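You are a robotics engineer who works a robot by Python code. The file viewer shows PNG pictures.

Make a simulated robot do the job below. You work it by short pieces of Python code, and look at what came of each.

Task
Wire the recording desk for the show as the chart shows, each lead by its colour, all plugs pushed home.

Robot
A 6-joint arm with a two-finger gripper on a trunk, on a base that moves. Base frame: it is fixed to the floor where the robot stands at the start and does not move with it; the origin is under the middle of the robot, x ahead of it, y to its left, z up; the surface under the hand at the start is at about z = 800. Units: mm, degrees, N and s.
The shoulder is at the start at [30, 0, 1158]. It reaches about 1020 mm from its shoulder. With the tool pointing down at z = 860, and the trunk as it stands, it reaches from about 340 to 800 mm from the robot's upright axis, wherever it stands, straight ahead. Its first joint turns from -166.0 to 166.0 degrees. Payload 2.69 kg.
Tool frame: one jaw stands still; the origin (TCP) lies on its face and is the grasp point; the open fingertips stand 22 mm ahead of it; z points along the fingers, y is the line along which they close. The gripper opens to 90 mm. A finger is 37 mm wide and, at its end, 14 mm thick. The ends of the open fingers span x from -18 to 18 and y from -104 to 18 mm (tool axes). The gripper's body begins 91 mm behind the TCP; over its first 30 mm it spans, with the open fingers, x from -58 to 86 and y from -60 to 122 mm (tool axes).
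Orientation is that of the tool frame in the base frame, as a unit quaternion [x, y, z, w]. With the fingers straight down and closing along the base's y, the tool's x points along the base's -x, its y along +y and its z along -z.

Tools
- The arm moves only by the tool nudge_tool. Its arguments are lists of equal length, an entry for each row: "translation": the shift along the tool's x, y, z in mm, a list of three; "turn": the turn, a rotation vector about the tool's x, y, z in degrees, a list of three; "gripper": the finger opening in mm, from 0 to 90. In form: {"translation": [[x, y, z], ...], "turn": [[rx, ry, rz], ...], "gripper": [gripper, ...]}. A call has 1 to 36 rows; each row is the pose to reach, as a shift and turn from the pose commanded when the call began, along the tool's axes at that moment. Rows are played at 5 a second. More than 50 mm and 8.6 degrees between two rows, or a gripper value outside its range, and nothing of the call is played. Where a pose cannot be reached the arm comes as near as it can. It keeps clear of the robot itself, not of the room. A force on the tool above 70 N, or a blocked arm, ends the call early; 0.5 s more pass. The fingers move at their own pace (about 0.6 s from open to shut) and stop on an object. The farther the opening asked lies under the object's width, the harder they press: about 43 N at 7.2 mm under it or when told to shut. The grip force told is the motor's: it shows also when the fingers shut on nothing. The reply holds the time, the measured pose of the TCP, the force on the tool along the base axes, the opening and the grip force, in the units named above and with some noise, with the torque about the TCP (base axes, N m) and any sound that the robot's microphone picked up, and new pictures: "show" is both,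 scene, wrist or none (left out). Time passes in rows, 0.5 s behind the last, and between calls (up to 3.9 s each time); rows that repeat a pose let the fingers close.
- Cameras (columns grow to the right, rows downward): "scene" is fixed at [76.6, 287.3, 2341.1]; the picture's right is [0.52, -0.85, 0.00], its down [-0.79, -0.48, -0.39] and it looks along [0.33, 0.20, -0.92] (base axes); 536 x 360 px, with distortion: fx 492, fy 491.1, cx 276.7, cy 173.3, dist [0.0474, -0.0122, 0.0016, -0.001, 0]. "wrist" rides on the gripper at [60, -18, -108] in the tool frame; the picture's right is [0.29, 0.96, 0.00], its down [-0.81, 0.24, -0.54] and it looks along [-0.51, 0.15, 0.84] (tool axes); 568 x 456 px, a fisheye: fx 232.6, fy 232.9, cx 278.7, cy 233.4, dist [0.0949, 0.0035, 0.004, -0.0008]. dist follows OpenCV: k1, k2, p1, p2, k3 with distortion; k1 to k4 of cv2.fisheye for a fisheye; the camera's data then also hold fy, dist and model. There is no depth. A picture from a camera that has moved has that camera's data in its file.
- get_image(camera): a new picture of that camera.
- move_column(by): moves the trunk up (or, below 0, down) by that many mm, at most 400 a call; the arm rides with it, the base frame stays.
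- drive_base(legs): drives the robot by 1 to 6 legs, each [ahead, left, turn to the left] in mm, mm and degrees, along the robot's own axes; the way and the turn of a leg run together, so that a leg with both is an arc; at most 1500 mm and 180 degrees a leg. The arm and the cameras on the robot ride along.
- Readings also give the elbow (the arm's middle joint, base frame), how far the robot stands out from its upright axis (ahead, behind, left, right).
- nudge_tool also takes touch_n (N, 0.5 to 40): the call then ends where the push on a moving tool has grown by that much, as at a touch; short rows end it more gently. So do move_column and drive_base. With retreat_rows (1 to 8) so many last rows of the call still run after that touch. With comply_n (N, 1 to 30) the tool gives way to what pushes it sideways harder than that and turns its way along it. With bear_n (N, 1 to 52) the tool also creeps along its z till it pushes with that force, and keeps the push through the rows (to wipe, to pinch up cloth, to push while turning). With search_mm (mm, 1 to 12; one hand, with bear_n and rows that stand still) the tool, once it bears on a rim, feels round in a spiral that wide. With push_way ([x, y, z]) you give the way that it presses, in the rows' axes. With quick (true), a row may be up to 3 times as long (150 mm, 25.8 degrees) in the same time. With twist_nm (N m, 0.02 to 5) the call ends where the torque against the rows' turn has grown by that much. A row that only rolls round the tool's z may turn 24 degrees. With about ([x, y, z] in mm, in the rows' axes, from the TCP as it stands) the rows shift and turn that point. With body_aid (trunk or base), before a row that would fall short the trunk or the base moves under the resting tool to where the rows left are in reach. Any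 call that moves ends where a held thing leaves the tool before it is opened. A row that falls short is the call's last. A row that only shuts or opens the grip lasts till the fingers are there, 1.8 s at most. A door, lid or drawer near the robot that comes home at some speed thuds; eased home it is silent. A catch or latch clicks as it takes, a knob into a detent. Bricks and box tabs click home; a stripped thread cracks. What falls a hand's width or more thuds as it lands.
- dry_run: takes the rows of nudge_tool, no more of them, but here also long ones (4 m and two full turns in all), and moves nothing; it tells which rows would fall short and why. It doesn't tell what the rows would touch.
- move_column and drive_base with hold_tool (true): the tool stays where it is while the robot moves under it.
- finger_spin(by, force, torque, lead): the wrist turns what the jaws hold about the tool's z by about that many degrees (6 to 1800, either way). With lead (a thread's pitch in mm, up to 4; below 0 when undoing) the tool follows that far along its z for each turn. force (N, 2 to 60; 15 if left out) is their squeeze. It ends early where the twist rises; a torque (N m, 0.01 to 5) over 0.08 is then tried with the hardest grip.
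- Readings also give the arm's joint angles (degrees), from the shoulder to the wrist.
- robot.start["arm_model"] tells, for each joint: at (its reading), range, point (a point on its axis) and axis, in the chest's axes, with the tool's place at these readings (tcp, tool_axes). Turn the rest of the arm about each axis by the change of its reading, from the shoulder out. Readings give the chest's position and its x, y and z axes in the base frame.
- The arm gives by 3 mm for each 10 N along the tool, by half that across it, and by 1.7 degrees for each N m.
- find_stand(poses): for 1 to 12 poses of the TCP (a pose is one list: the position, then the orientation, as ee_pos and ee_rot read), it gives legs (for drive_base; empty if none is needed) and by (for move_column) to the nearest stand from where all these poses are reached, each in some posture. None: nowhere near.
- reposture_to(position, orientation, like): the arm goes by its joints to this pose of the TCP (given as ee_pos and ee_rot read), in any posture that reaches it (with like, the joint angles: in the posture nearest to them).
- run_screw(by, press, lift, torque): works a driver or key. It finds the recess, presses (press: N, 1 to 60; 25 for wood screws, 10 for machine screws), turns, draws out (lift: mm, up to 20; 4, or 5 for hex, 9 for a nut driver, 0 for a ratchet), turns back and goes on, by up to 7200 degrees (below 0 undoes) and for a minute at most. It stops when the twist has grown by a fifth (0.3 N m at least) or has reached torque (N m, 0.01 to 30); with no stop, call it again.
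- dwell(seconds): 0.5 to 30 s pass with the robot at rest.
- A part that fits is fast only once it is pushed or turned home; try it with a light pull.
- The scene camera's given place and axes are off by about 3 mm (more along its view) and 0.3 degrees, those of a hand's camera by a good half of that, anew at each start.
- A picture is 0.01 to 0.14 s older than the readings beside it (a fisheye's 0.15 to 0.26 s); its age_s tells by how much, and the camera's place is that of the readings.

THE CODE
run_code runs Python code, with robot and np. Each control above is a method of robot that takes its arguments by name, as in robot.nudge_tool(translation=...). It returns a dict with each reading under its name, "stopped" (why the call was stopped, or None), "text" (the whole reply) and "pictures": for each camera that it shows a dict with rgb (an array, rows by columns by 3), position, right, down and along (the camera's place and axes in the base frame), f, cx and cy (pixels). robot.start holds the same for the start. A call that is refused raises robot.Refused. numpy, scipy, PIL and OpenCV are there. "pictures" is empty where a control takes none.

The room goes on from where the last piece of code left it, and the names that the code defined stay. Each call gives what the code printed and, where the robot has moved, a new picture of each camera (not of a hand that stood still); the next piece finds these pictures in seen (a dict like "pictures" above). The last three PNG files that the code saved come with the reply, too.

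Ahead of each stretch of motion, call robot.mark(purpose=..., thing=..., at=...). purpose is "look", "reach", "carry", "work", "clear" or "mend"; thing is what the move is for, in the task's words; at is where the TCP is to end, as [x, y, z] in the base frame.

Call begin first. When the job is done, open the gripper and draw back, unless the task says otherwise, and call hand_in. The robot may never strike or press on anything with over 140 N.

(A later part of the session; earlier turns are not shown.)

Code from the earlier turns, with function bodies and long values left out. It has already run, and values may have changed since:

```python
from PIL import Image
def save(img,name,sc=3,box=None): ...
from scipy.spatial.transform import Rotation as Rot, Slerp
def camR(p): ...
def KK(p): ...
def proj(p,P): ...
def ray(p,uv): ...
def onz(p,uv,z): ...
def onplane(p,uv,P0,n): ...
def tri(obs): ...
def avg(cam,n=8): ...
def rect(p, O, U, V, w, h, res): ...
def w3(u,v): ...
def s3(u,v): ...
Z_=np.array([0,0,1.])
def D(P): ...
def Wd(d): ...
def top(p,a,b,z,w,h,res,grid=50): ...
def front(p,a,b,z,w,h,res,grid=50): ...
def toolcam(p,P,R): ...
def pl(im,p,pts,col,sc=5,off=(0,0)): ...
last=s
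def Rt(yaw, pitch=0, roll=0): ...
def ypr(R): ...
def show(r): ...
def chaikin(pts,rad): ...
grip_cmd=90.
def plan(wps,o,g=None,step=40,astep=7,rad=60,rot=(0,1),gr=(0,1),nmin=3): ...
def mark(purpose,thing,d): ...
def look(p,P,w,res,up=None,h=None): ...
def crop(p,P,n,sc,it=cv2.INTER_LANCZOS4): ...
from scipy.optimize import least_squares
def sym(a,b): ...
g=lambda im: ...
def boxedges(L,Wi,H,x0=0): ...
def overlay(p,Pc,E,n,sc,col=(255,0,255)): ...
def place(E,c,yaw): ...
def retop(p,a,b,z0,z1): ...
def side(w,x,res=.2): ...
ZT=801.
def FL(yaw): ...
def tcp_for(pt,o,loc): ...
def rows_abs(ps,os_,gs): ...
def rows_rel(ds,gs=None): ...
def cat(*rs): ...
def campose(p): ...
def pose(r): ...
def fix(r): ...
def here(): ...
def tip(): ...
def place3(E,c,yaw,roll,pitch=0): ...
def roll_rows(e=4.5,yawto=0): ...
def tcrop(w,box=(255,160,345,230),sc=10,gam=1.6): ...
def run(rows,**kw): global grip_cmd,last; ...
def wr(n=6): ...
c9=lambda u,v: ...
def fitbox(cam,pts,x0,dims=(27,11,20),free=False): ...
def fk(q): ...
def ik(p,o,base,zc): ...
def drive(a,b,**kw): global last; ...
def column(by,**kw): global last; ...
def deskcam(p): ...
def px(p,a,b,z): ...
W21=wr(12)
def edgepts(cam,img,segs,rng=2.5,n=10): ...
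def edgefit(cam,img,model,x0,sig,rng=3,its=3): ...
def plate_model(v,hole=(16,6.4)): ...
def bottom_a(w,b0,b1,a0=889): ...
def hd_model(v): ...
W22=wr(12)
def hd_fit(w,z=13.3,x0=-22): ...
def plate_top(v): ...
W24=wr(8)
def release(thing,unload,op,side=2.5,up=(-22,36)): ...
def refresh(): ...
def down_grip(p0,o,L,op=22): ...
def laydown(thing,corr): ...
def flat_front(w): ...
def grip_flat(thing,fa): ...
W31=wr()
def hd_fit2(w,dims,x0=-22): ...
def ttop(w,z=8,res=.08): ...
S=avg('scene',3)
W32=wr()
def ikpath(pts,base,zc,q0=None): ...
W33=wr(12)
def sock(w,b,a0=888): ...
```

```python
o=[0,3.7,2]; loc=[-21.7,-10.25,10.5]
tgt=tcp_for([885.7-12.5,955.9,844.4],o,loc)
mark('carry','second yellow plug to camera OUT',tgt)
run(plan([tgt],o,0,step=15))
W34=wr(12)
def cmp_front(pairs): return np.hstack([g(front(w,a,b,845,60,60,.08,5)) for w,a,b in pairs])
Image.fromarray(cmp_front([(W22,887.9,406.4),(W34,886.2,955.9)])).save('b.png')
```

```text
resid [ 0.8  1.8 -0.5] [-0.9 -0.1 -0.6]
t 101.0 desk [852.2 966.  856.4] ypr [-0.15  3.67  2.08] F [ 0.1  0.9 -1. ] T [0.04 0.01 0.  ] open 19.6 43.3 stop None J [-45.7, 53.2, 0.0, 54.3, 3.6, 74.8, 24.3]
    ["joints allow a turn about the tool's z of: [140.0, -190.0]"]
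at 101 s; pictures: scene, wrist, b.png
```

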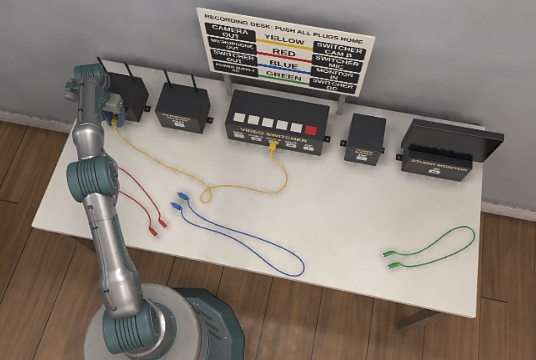

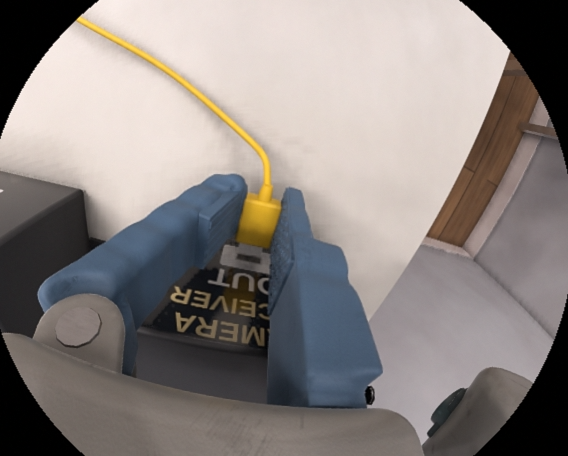

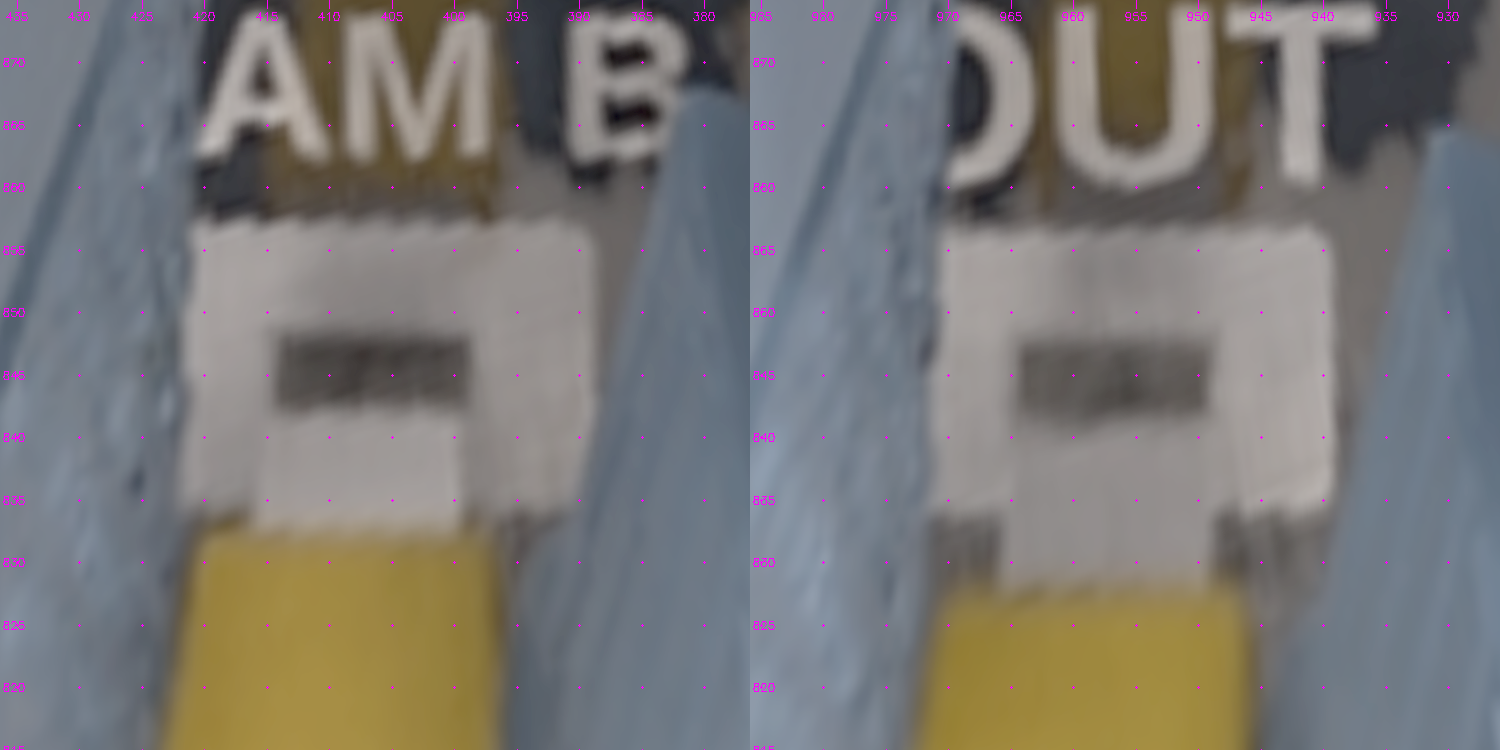

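```python
mark('work','push the yellow plug home in camera OUT',here()+[12.5,0,0])
h=here(); o=[0,3.7,2.6]
xs=[.7,2,3.3,4.5,5.7,7,8.3,9.6,11,12.3,13.5]
run(rows_abs([h+[x,-.1,.3] for x in xs],[o]*len(xs),[0]*len(xs)),touch_n=12)
print('advance',here()-h)
W35=wr(8)
Image.fromarray(cmp_front([(W24,887.9,406.4),(W35,886.2,955.9)])).save('b.png')
```

```text
t 103.9 desk [863.3 965.8 857.4] ypr [0.04 3.71 2.36] F [-4.5  1.2  1.9] T [ 0.03 -0.6   0.09] open 19.6 42.8 stop stopped in row 11: the force on the tool changed by as much as was asked; the commanded pose now lies on the row's line, as far along as the tool got J [-45.3, 55.3, 0.0, 50.2, 3.8, 76.8, 23.6]
    ["joints allow a turn about the tool's z of: [140.0, -190.0]", "stopped in row 11: the force on the tool changed by as much as was asked; the commanded pose now lies on the row's line, as far along as the tool got"]
advance [11.12281669 -0.23777883  0.98815206]
at 104 s; pictures: scene, wrist, b.png
```

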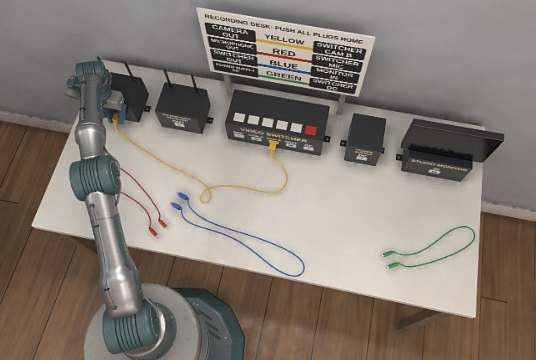

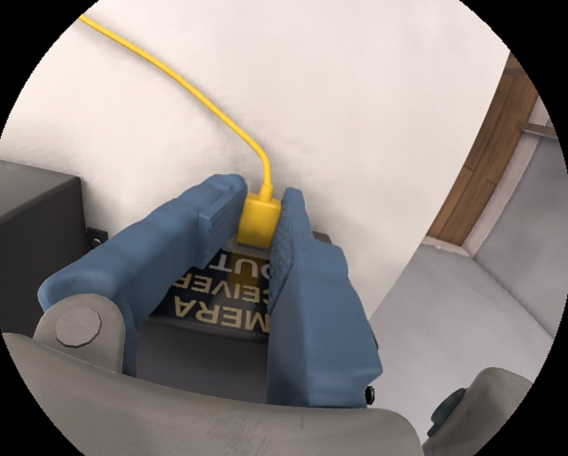

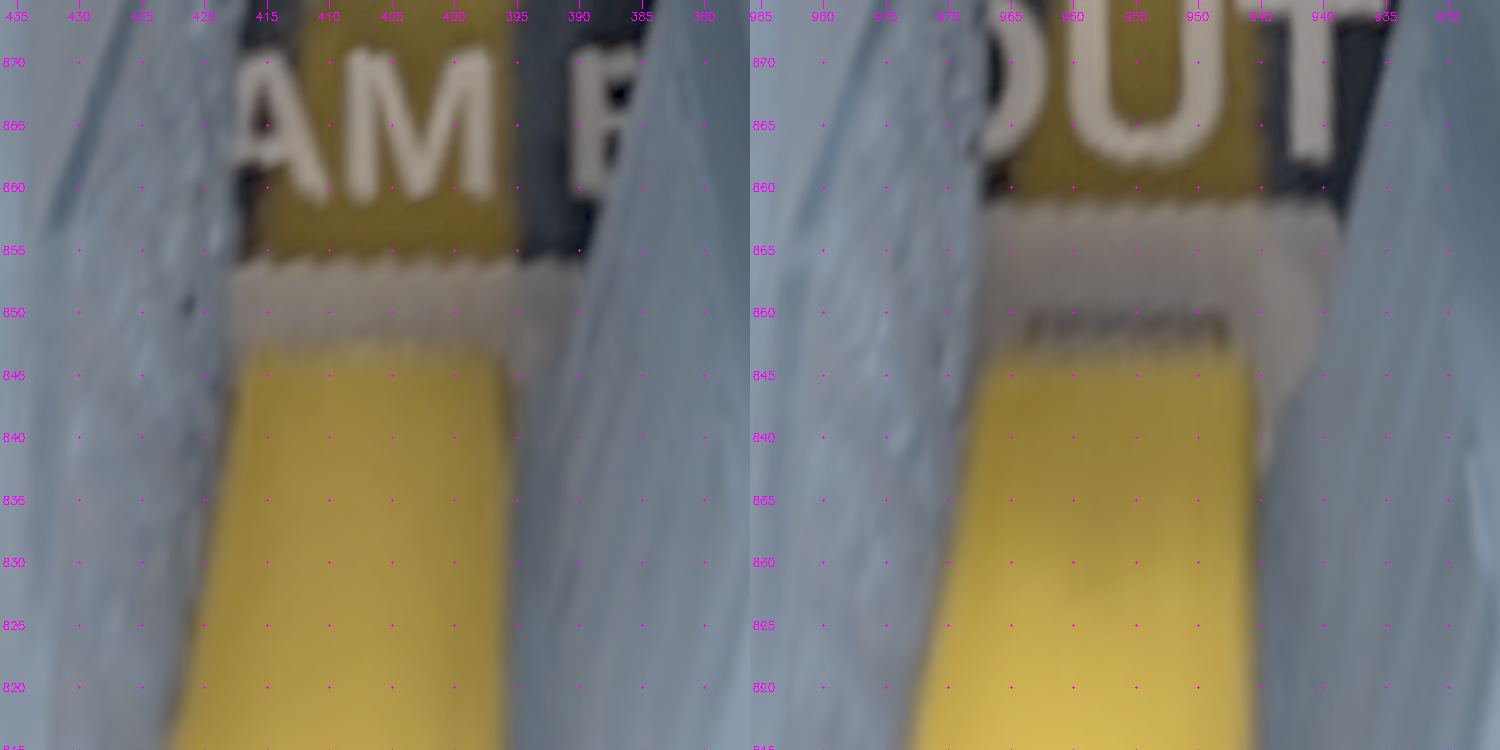

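```python
P,R=pose(last); c=D(P+R@[-7,0,11.5])
os_=[[0,3.4,2.3],[0,2,2.2],[0,0.6,2],[0,0,2],[0,0,2],[0,0,2],[0,0,2]]
off=[[0,.3,0],[-.5,.8,0],[-.8,.8,-.3],[-.8,.2,-.5],[-.8,0.1,-.5],[-.8,0.1,-.5],[-.8,0.1,-.5]]
ps=[tcp_for(c+d,o_,[-7,0,11.5]) for d,o_ in zip(off,os_)]
mark('mend','grip the yellow plug upright in camera OUT',ps[-1])
run(rows_abs(ps,os_,[25,25,25,25,21.5,0,0]))
W36=wr(8); hd_fit(W36,11)
Image.fromarray(cmp_front([(W35,886.2,955.9),(W36,886.2,955.9)])).save('b.png')
```

```text
resid [-0.4  0.   0.1] [-2.6 -0.2 -0.6]
t 106.9 desk [861.3 966.  856.4] ypr [-0.2   0.17  1.92] F [-1.3 -1.3 -0.1] T [-0.02  0.04 -0.03] open 19.6 43.2 stop None J [-46.0, 52.5, 0.0, 55.7, 1.9, 71.2, 25.2]
    ['mean force: [-0.84, -1.63, -0.29]', "joints allow a turn about the tool's z of: [140.0, -190.0]"]
plug [-23.85 -10.29  11.    -0.11   0.     1.83  28.95  20.69   4.44  18.55] 0.55
at 107 s; pictures: scene, wrist, b.png
```

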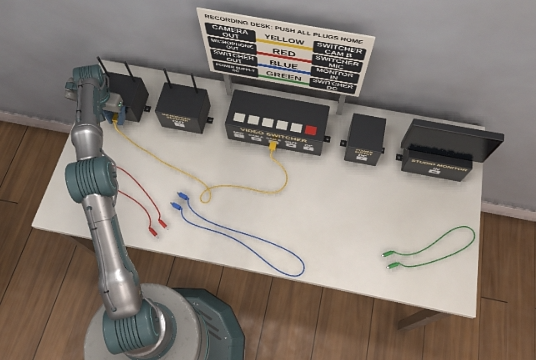

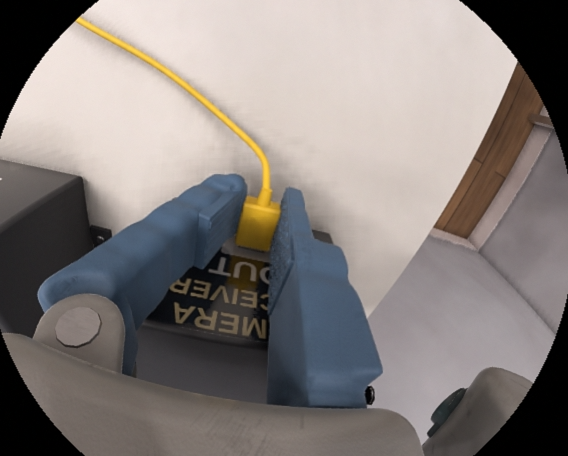

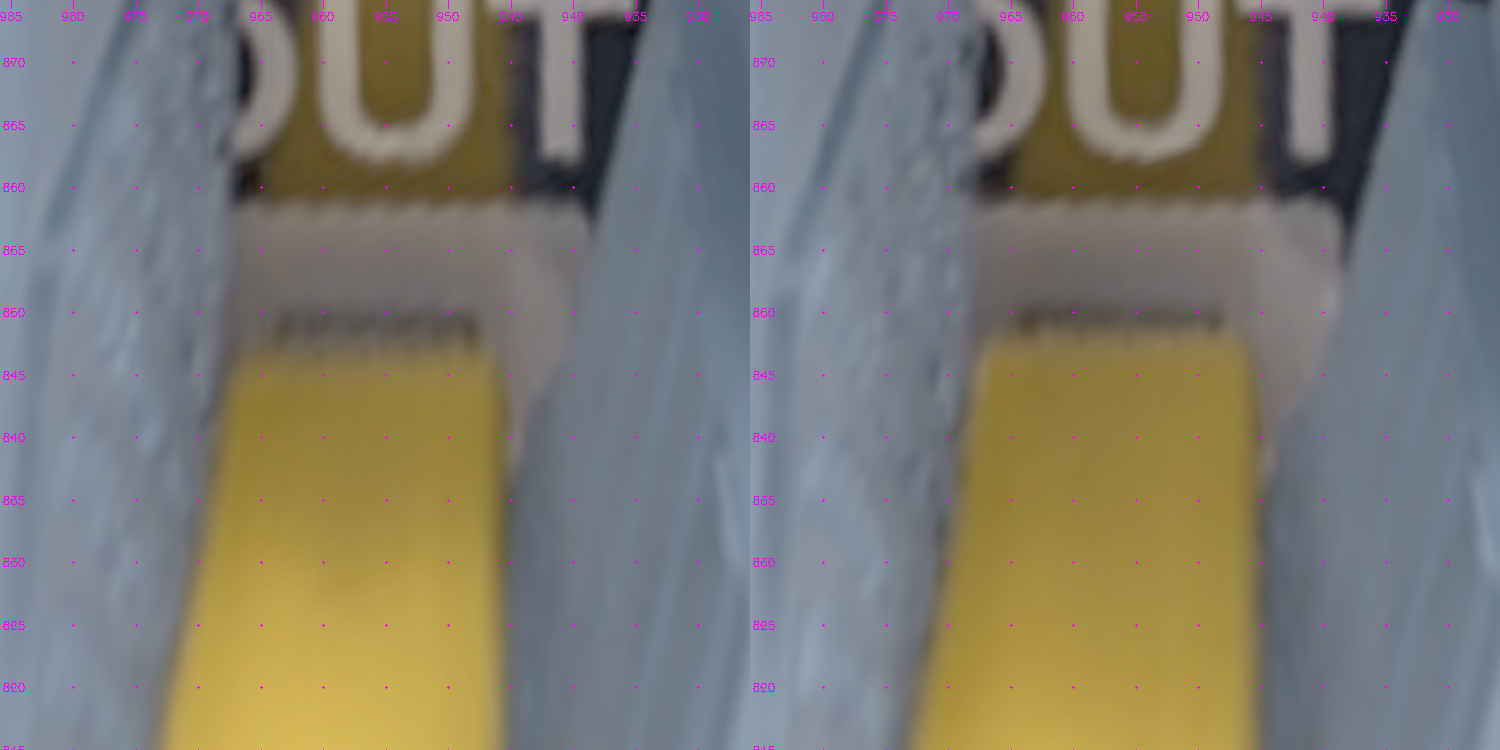

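```python
mark('work','push the yellow plug home in camera OUT',here()+[2.5,0,0]); h=here()
run(rows_rel([[x,-.2,0] for x in[1,2,3,4,5,6,6.7]]),touch_n=20); print(here()-h)
W37=wr(8)
Image.fromarray(cmp_front([(W24,887.9,406.4),(W37,886.2,955.9)])).save('b.png')
```

```text
t 108.5 desk [863.6 966.4 856.6] ypr [-0.28  0.64  1.73] F [-11.1  -0.5   2. ] T [-0.    0.05 -0.08] open 19.6 42.9 stop None J [-45.8, 53.6, 0.0, 53.7, 2.0, 72.4, 25.0]
    ["joints allow a turn about the tool's z of: [140.0, -190.0]", 'heard: snap']
[2.36828561 0.43409172 0.15282993]
at 109 s; pictures: scene, wrist, b.png
```

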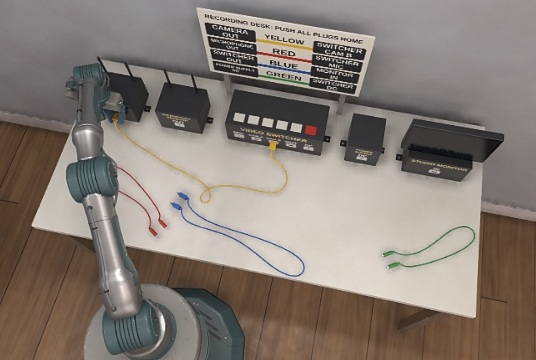

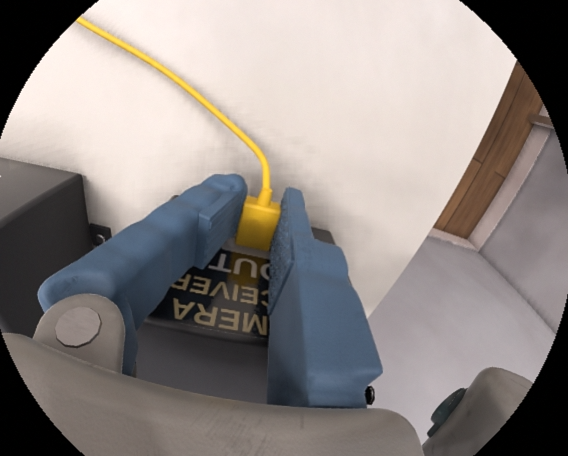

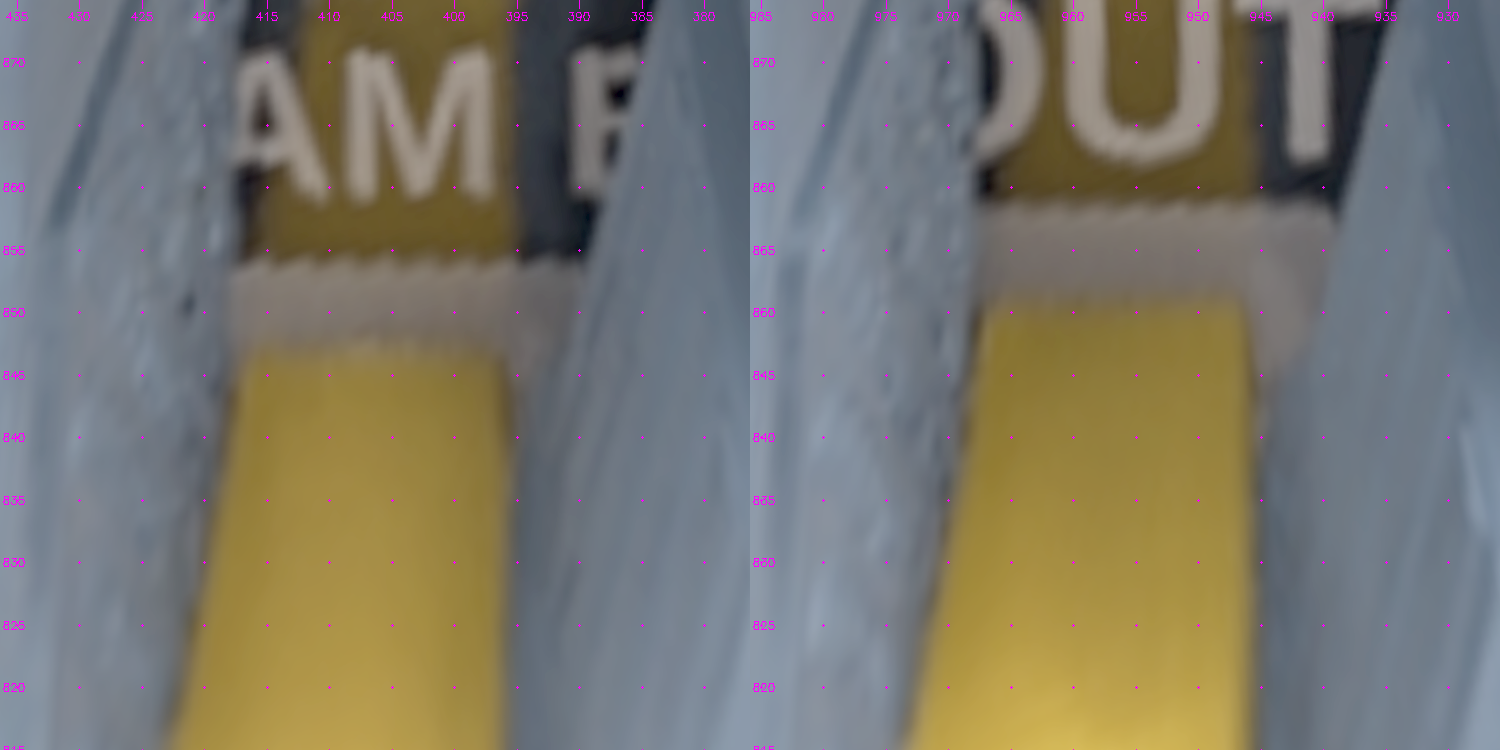

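```python
run(rows_rel([[1.1,0,0],[2.2,0,0]]))
W38=wr(8)
def pull(thing):
    Fa=D(last['wrist_force'])[0]; d=-Fa/2.75+.9
    mark('work',thing,here()); run(rows_rel([[-d*k,0,0] for k in(.4,.8,1,1,1)]))
pull('check the yellow plug with a light pull')
W39=wr(8)
Image.fromarray(cmp_front([(W38,886.2,955.9),(W39,886.2,955.9)])).save('b.png')
```

```text
resid [-2.1  0.7 -1.2] [-2.6  0.5 -0.1]
t 109.1 desk [865.  966.6 856.3] ypr [-0.36  0.84  1.68] F [-18.3  -1.3   0.9] T [-0.02  0.09 -0.15] open 19.6 43.1 stop None J [-45.8, 54.0, 0.0, 53.0, 2.0, 73.0, 25.0]
    ["joints allow a turn about the tool's z of: [140.0, -190.0]"]
t 110.1 desk [863.4 966.9 856.1] ypr [0.11 0.18 1.87] F [4.5 3.4 0.2] T [ 0.02 -0.02  0.07] open 19.6 43.0 stop None J [-45.9, 52.7, 0.0, 55.4, 1.9, 71.1, 24.7]
    ['mean force: [1.79, 3.14, 0.13]', "joints allow a turn about the tool's z of: [140.0, -190.0]"]
at 110 s; pictures: scene, wrist, b.png
```

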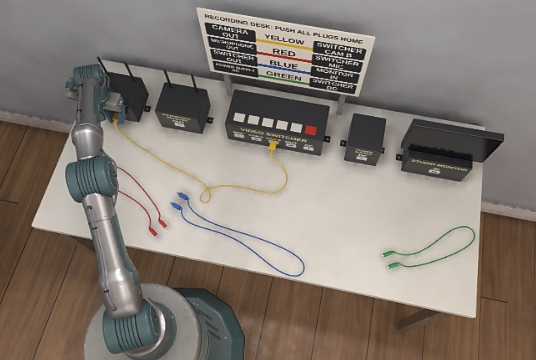

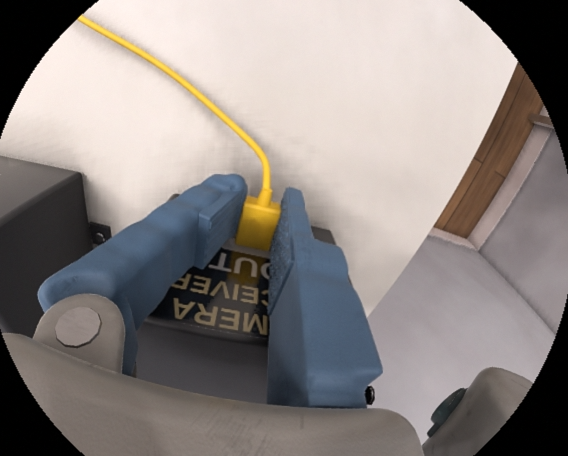

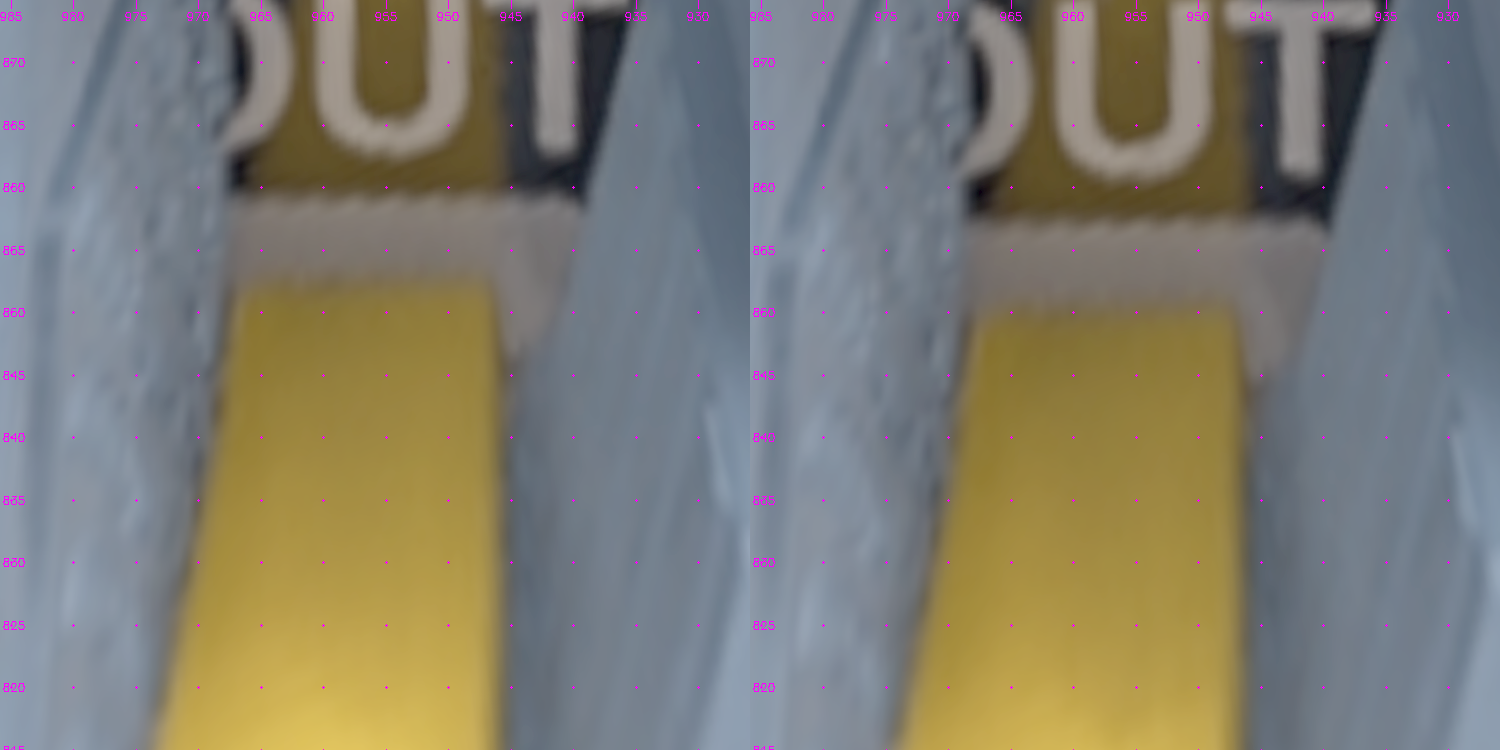

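```python
release('yellow plug in camera OUT',[1,.5,0],30,up=(-35,55))
W40=wr(6); Image.fromarray(g(top(W40,865,956,850,90,90,.15,10))).save('a.png')
mark('reach','near plug of the red lead',[495,738,865])
drive(182,392)
W41=wr(6)
Image.fromarray(front(W41,887,640,850,320,110,.25,10)).save('c.png')
run(plan([[560,725,905],[496,734,865]],[60,0,4],42,rad=60))
W42=wr(10)
Image.fromarray(top(W42,520,720,806,150,150,.125,10)).save('b.png')
```

```text
resid [-1.1 -2.  -1.7] [-1.5 -2.7 -1.1]
t 112.2 desk [828.9 969.1 910.6] ypr [0.11 0.19 1.88] F [ 0.1 -0.4  0.6] T [-0.01  0.03 -0.03] open 29.5 0.1 stop None J [-47.2, 44.9, 0.0, 61.9, 1.9, 72.4, 26.0]
    ["joints allow a turn about the tool's z of: [140.0, -190.0]"]
t 114.4 desk [825.1 703.2 910.5] ypr [0.21 0.27 1.87] F [-0.2  0.1  0.1] T [ 0.01 -0.01 -0.02] open 29.5 0.0 stop None J [-47.2, 44.8, 0.0, 61.8, 1.9, 72.6, 26.0]
base [184.50470061 397.57221414   0.        ] [37.4, 436.7, -0.3]
  resid [-1.7  1.8  0.2] [-1.9  0.1 -0.4]
t 117.1 desk [495.4 734.3 865. ] ypr [60.06 -0.01  3.9 ] F [-0.1  0.3  0.4] T [ 0.02  0.02 -0.01] open 41.6 0.1 stop None J [-69.4, 16.7, 0.0, 117.7, 5.0, 46.3, -14.5]
    ["joints allow a turn about the tool's z of: [180.0, -150.0]"]
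at 117 s; pictures: scene, wrist, a.png, c.png, b.png
```

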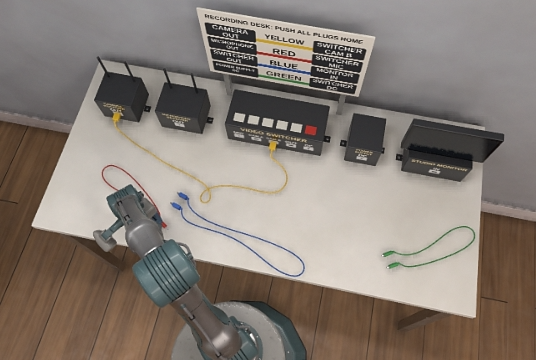

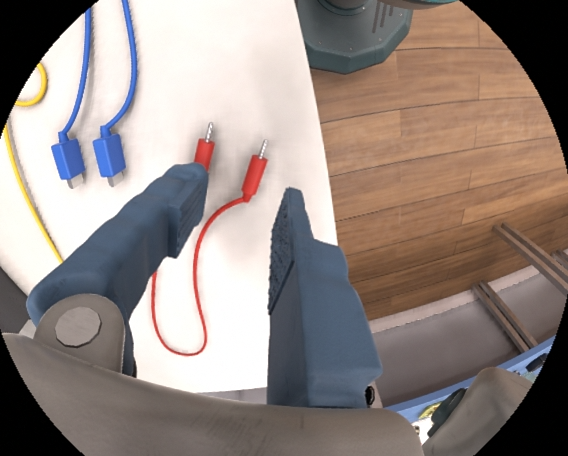

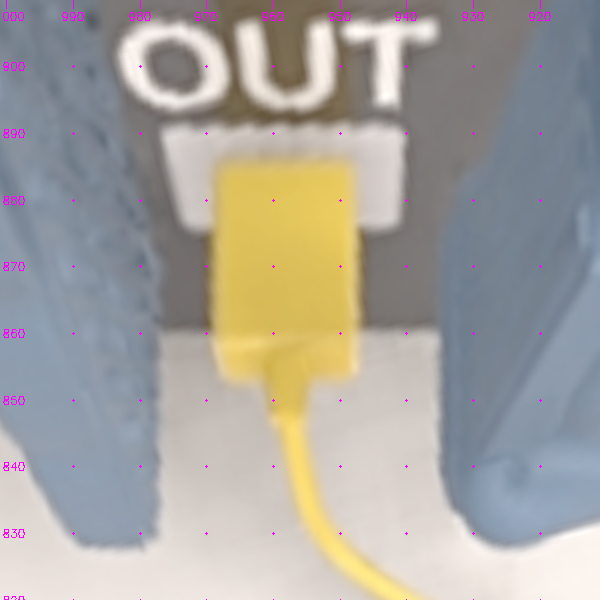

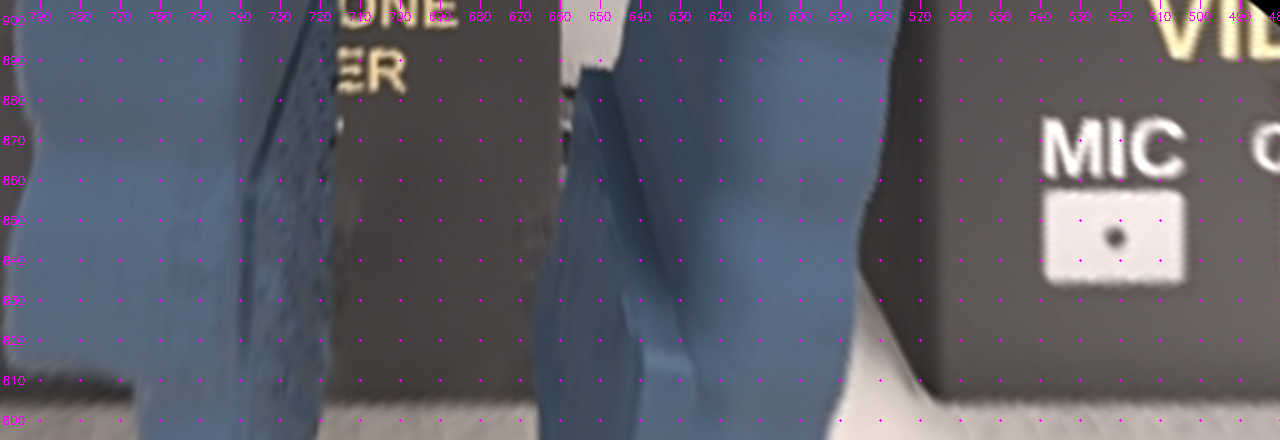

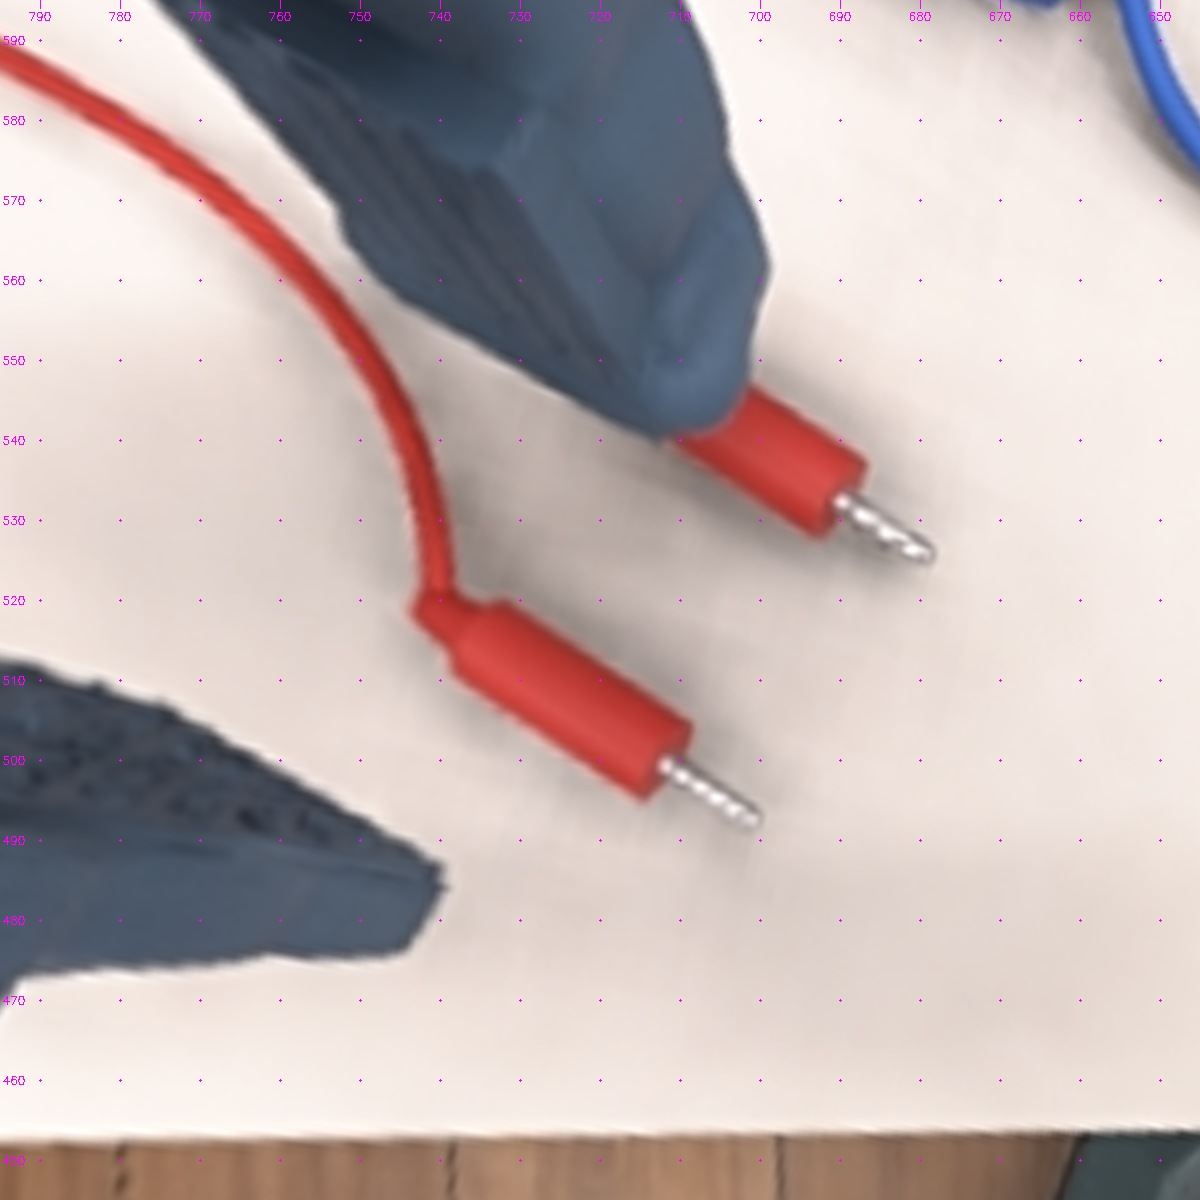

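```python
def nose(op):
    th=np.arcsin((op-43.3)/97); return np.array([0,-45-98*np.sin(th)-7*np.cos(th),-88+98*np.cos(th)-7*np.sin(th)])
def nosepos(op=None): P,R=pose(last); return D(P+R@nose(op or last['opening']))
def straddle(thing,c,yaw,dn=16):
    F,L=FL(yaw); o=[yaw,0,15.5]
    p0=tcp_for(np.array([c[0],c[1],ZT+7])-L*dn,o,nose(19))
    mark('reach',thing,p0)
    run(plan([p0+Z_*20,p0+Z_*3.5],o,19,step=12,astep=4,rad=8,rot=(0,.6),gr=(0,.5)))
    run(rows_rel([-Z_*h for h in np.arange(.7,7.1,.7)]),touch_n=2); print('nose',nosepos(),'tip',tip())
yaw=58; F,L=FL(yaw)
straddle('near plug of the red lead',np.array([500,711.5,0])+F*12.5,yaw)
W43=wr(6)
Image.fromarray(top(W43,500,720,806,130,130,.125,10)).save('b.png')
```

```text
resid [-0.1  1.4  1.2] [-0.6 -0.5 -0.9]
t 119.0 desk [499.8 726.5 827.2] ypr [58.05  0.03 15.52] F [-0.4  0.8  0.4] T [0.01 0.02 0.  ] open 18.4 0.1 stop None J [-62.4, 22.0, 0.0, 118.5, 20.8, 45.8, -31.6]
    ["joints allow a turn about the tool's z of: [200.0, -140.0]"]
t 121.5 desk [500.2 726.5 822. ] ypr [58.15 -0.03 15.36] F [ 0.9 -0.3 -0.1] T [-0.08  0.08  0.04] open 18.4 0.2 stop stopped in row 10: the force on the tool changed by as much as was asked; the commanded pose now lies on the row's line, as far along as the tool got J [-62.4, 22.6, 0.0, 118.6, 21.0, 45.0, -32.0]
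    ["joints allow a turn about the tool's z of: [200.0, -140.0]", "stopped in row 10: the force on the tool changed by as much as was asked; the commanded pose now lies on the row's line, as far along as the tool got"]
nose [520.08061963 714.12007341 806.78951957] tip [495.25533906 729.55201225 800.83264563]
at 122 s; pictures: scene, wrist, b.png
```

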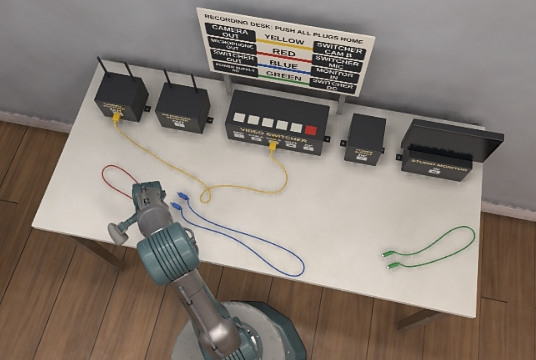

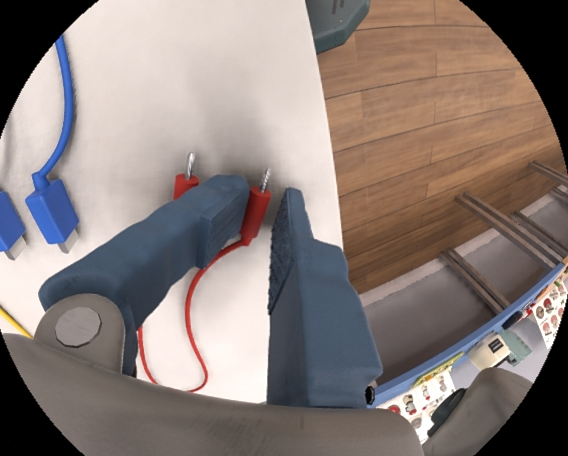

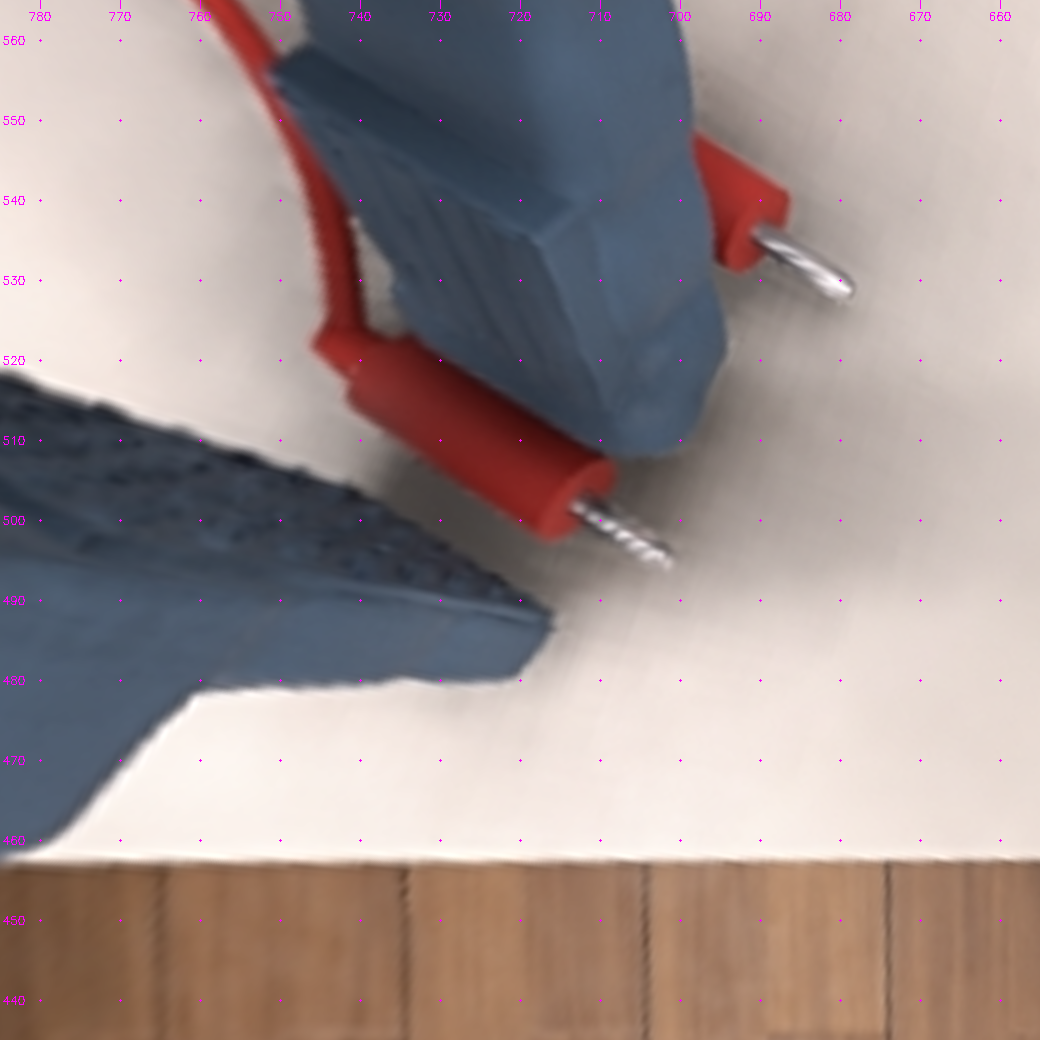

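```python
def edge_a(w,bs,a0=455):
    v,e=edgefit(deskcam(w),w['rgb'],lambda v:np.array([[[v[0],bs[0],ZT],[v[1],bs[1],ZT]]]),[a0,a0],[50,50],8); return v
print(edge_a(W42,(680,760)),edge_a(W43,(680,750)))
def sweep(thing,aN,bN,yaw1,n=9):
    N0=nosepos(); o0=ypr(pose(last)[1]); loc=nose(last['opening']); z=N0[2]+1.0
    u=np.linspace(0,1,n+1)[1:]; u=.35*u+.65*u*u*(3-2*u)
    ps=[];os_=[]
    for t in np.r_[0,u]:
        o_=[o0[0]+(yaw1-o0[0])*min(1,t/.9),0,o0[2]]; os_.append(o_); ps.append(tcp_for([N0[0]+(aN-N0[0])*t,N0[1]+(bN-N0[1])*(1-(1-t)**2),z],o_,loc))
    for r in(12,7,2.5,0):
        o_=[yaw1,0,r]; os_.append(o_); ps.append(tcp_for([aN,bN,z+.3],o_,loc))
    mark('work',thing,ps[-1]); run(rows_abs(ps,os_,[grip_cmd]*len(ps))); print('nose',nosepos(),'tip',tip())
sweep('slide the red plug to the desk edge',476.5,721,90)
W44=wr(6); print(edge_a(W44,(670,700)))
Image.fromarray(top(W44,475,720,806,130,100,.125,10)).save('b.png')
```

```text
[452.44978091 451.58935031] [455.34141155 455.1819142 ]
  resid [0.4 1.6 1.1] [-2.6  0.1 -0.7]
t 124.7 desk [449.5 721.3 816.7] ypr [89.96 -0.09  0.11] F [-0.3  0.2 -0.3] T [ 0.03 -0.01  0.  ] open 18.4 0.0 stop None J [-75.0, 17.2, 0.0, 127.0, 0.3, 35.7, -35.6]
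    ["joints allow a turn about the tool's z of: [200.0, -130.0]"]
nose [476.10251582 721.29002502 808.10011598] tip [449.46724977 721.33232773 794.66566581]
[455.82525156 455.87792966]
at 125 s; pictures: scene, wrist, b.png
```

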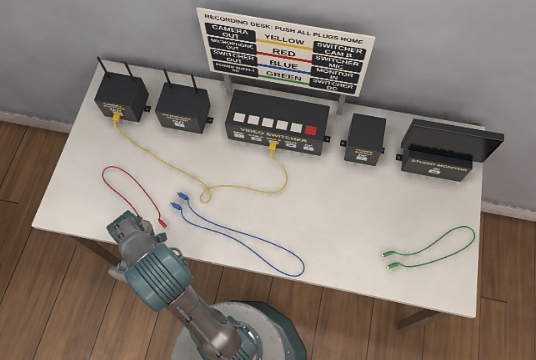

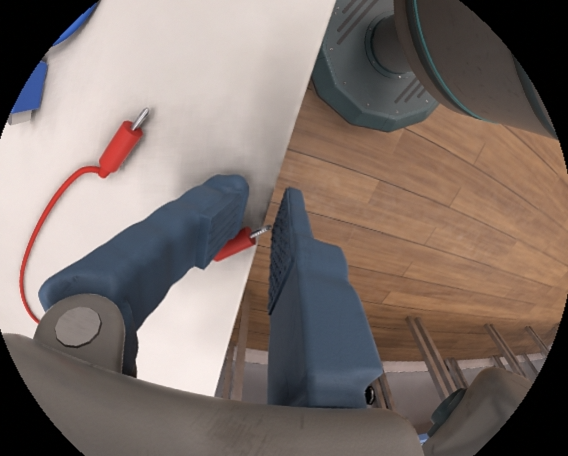

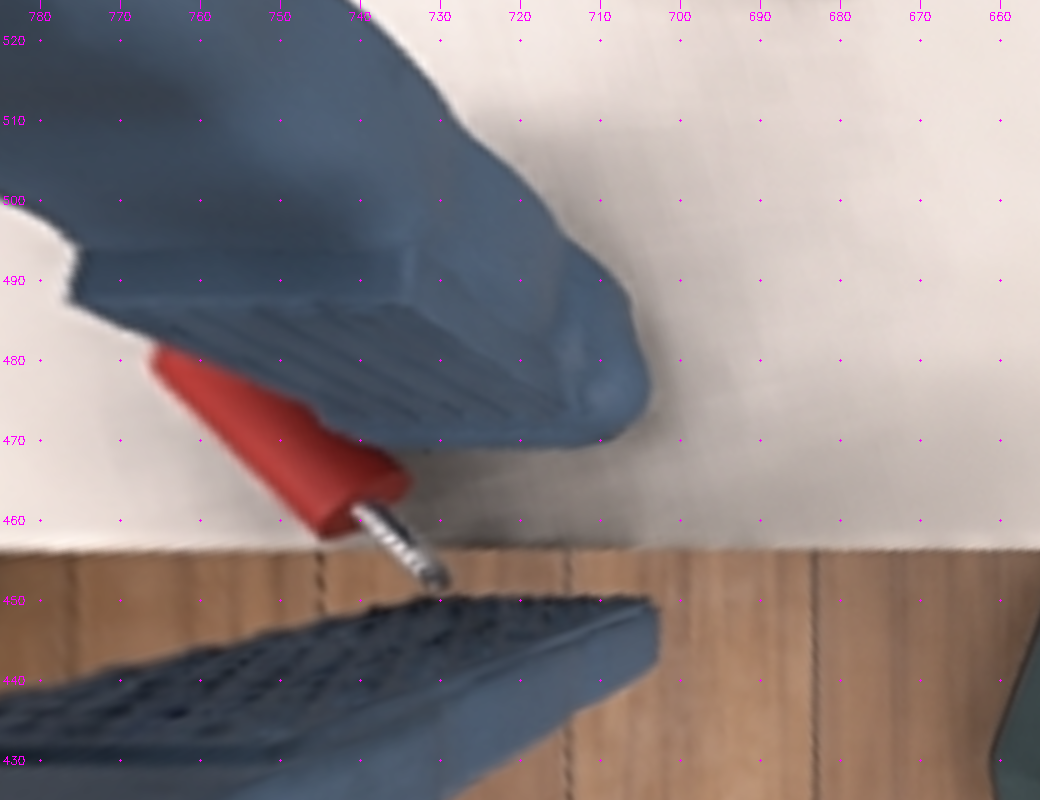

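```python
for op in(19,15,12,10,8,7,6):
    N=nose(op); ph=np.radians(np.arange(5,45,.1))
    dN=N[2]*np.cos(ph)-N[1]*np.sin(ph)+6.6; dT=22*np.cos(ph); i=np.argmin(abs(dN-dT)); p=ph[i]
    C=np.array([0,-5.5,22-5.5/np.tan((np.pi/2-p)/2)+.5/np.cos(p)])
    print(op,N.round(1),'level roll',round(np.degrees(p),1),'plug',C.round(1),'play',round(np.linalg.norm(C-N)-12.5,1))
yaw=46; F,L=FL(yaw); o=[yaw,0,14.5]
c=np.array([462,739,0])+F*12.5
p0=tcp_for(np.array([c[0],c[1],ZT+7])-L*16,o,nose(19))
mark('mend','near plug of the red lead',p0)
h=here()
run(plan([h+[-1,0,26],p0+Z_*22,p0+Z_*3.5],o,19,step=12,astep=6,rad=7,rot=(.25,.75)))
W45=wr(6)
Image.fromarray(top(W45,475,745,806,130,100,.125,10)).save('b.png')
```

```text
19 [  0.  -27.2   8.6] level roll 13.6 plug [ 0.  -5.5 15.5] play 10.3
15 [  0.  -23.1   7.8] level roll 17.5 plug [ 0.  -5.5 15. ] play 6.5
12 [  0. -20.   7.] level roll 21.5 plug [ 0.  -5.5 14.5] play 3.8
10 [  0.  -17.9   6.4] level roll 24.8 plug [ 0.  -5.5 14. ] play 2.0
8 [  0.  -15.9   5.8] level roll 28.6 plug [ 0.  -5.5 13.3] play 0.3
7 [  0.  -14.8   5.5] level roll 30.8 plug [ 0.  -5.5 12.9] play -0.6
6 [  0.  -13.8   5.2] level roll 33.1 plug [ 0.  -5.5 12.4] play -1.5
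  resid [-0.1 -1.1 -1.1] [ 0.4 -1.5 -0.5]
t 127.8 desk [464.8 753.2 826.4] ypr [45.97  0.02 14.51] F [-0.4  0.5  0. ] T [ 0.    0.   -0.01] open 18.4 0.0 stop None J [-68.2, 20.0, 0.0, 121.9, 22.9, 39.8, -16.1]
    ["joints allow a turn about the tool's z of: [190.0, -150.0]"]
at 128 s; pictures: scene, wrist, b.png
```

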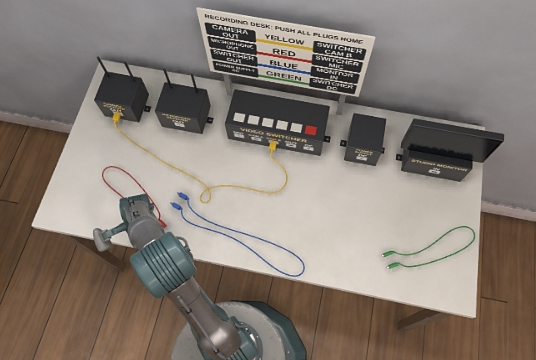

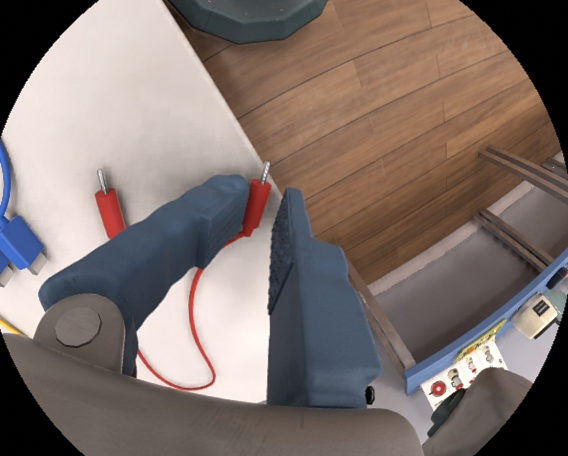

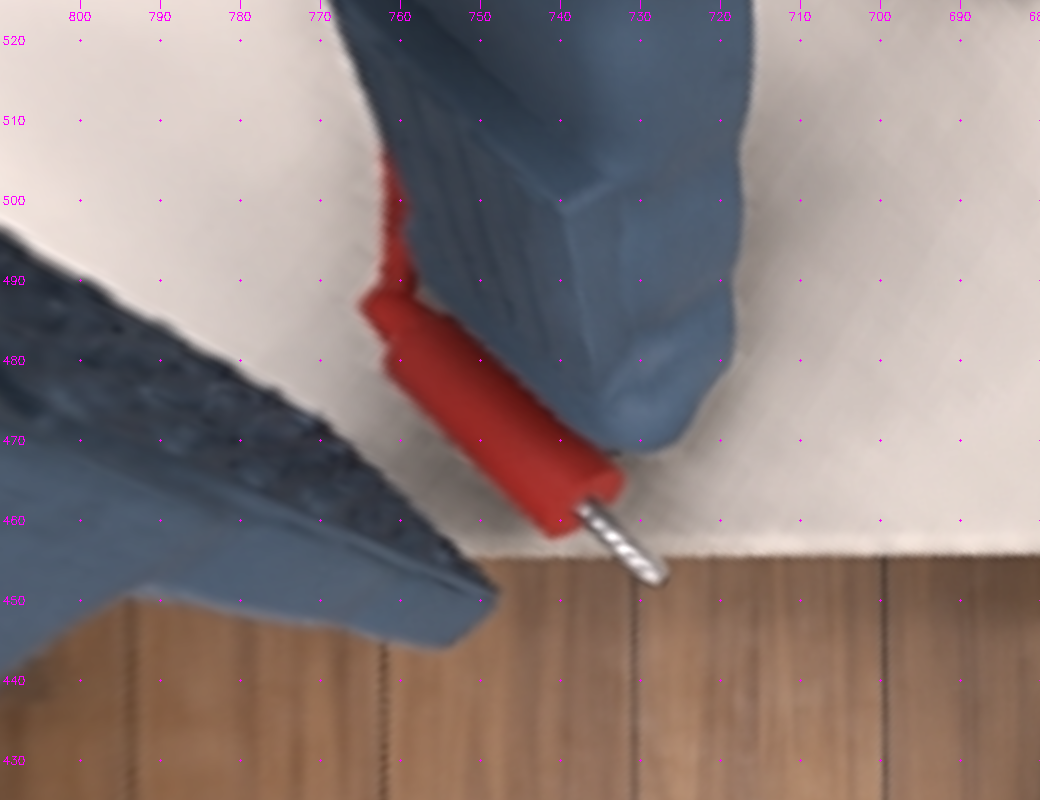

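```python
def pinch_a(thing,c,yaw):
    F,L=FL(yaw); T=np.array([c[0],c[1],0])+L*10; z0=tip()[2]
    o=[yaw,0,15]; t0=tip()
    pts=[t0*.5+.5*(T+Z_*z0),T+Z_*z0]+[T+Z_*z for z in np.arange(z0-.8,ZT-3.5,-.7)]
    ps=[tcp_for(p,o,[0,0,22]) for p in pts]
    mark('reach',thing,tcp_for(T+Z_*(ZT+.7),[yaw,0,29],[0,0,22]))
    run(rows_abs(ps,[o]*len(ps),[15.5]+[12.3]*(len(ps)-1)),touch_n=2.5); print('nose',nosepos(),'tip',tip())
def pinch_b(yaw,seq=((18,12.3),(21.5,9),(24,9),(26.5,9),(28.5,9))):
    T=tip()+Z_*.7; os_=[[yaw,0,r] for r,_ in seq]
    run(rows_abs([tcp_for(T,o_,[0,0,22]) for o_ in os_],os_,[g_ for _,g_ in seq])); print('nose',nosepos(),'tip',tip())
pinch_a('near plug of the red lead',np.array([462,737,0])+F*14,yaw)
W46=wr(6)
if tip()[2]<ZT+2:
    pinch_b(yaw)
W47=wr(6)
Image.fromarray(np.hstack([tcrop(w,(210,150,330,270),7,.8) for w in(W46,W47)])).save('b.png')
```

```text
t 130.7 desk [469.7 751.4 821.4] ypr [45.96  0.01 15.21] F [ 1.3 -0.9  0.3] T [-0.   -0.03 -0.01] open 12.6 0.1 stop stopped in row 12: the force on the tool changed by as much as was asked; the commanded pose now lies on the row's line, as far along as the tool got J [-67.1, 20.8, 0.0, 121.8, 24.1, 39.8, -18.1]
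    ["joints allow a turn about the tool's z of: [190.0, -150.0]", "stopped in row 12: the force on the tool changed by as much as was asked; the commanded pose now lies on the row's line, as far along as the tool got"]
nose [482.61447475 738.89246509 809.07791332] tip [465.51119565 755.42887985 800.18628791]
  resid [ 0.9 -1.   0.6] [-0.5 -1.2  1.2]
t 131.9 desk [473.1 747.8 820.5] ypr [45.97  0.08 28.49] F [0.2 0.8 3.1] T [-0.03 -0.08  0.03] open 8.2 0.1 stop None J [-59.8, 23.3, 0.0, 122.1, 41.1, 46.1, -38.7]
    ["joints allow a turn about the tool's z of: [210.0, -130.0]"]
nose [481.26248693 739.89061616 807.6916818 ] tip [465.57202308 755.0281047  801.19701539]
at 132 s; pictures: scene, wrist, b.png
```

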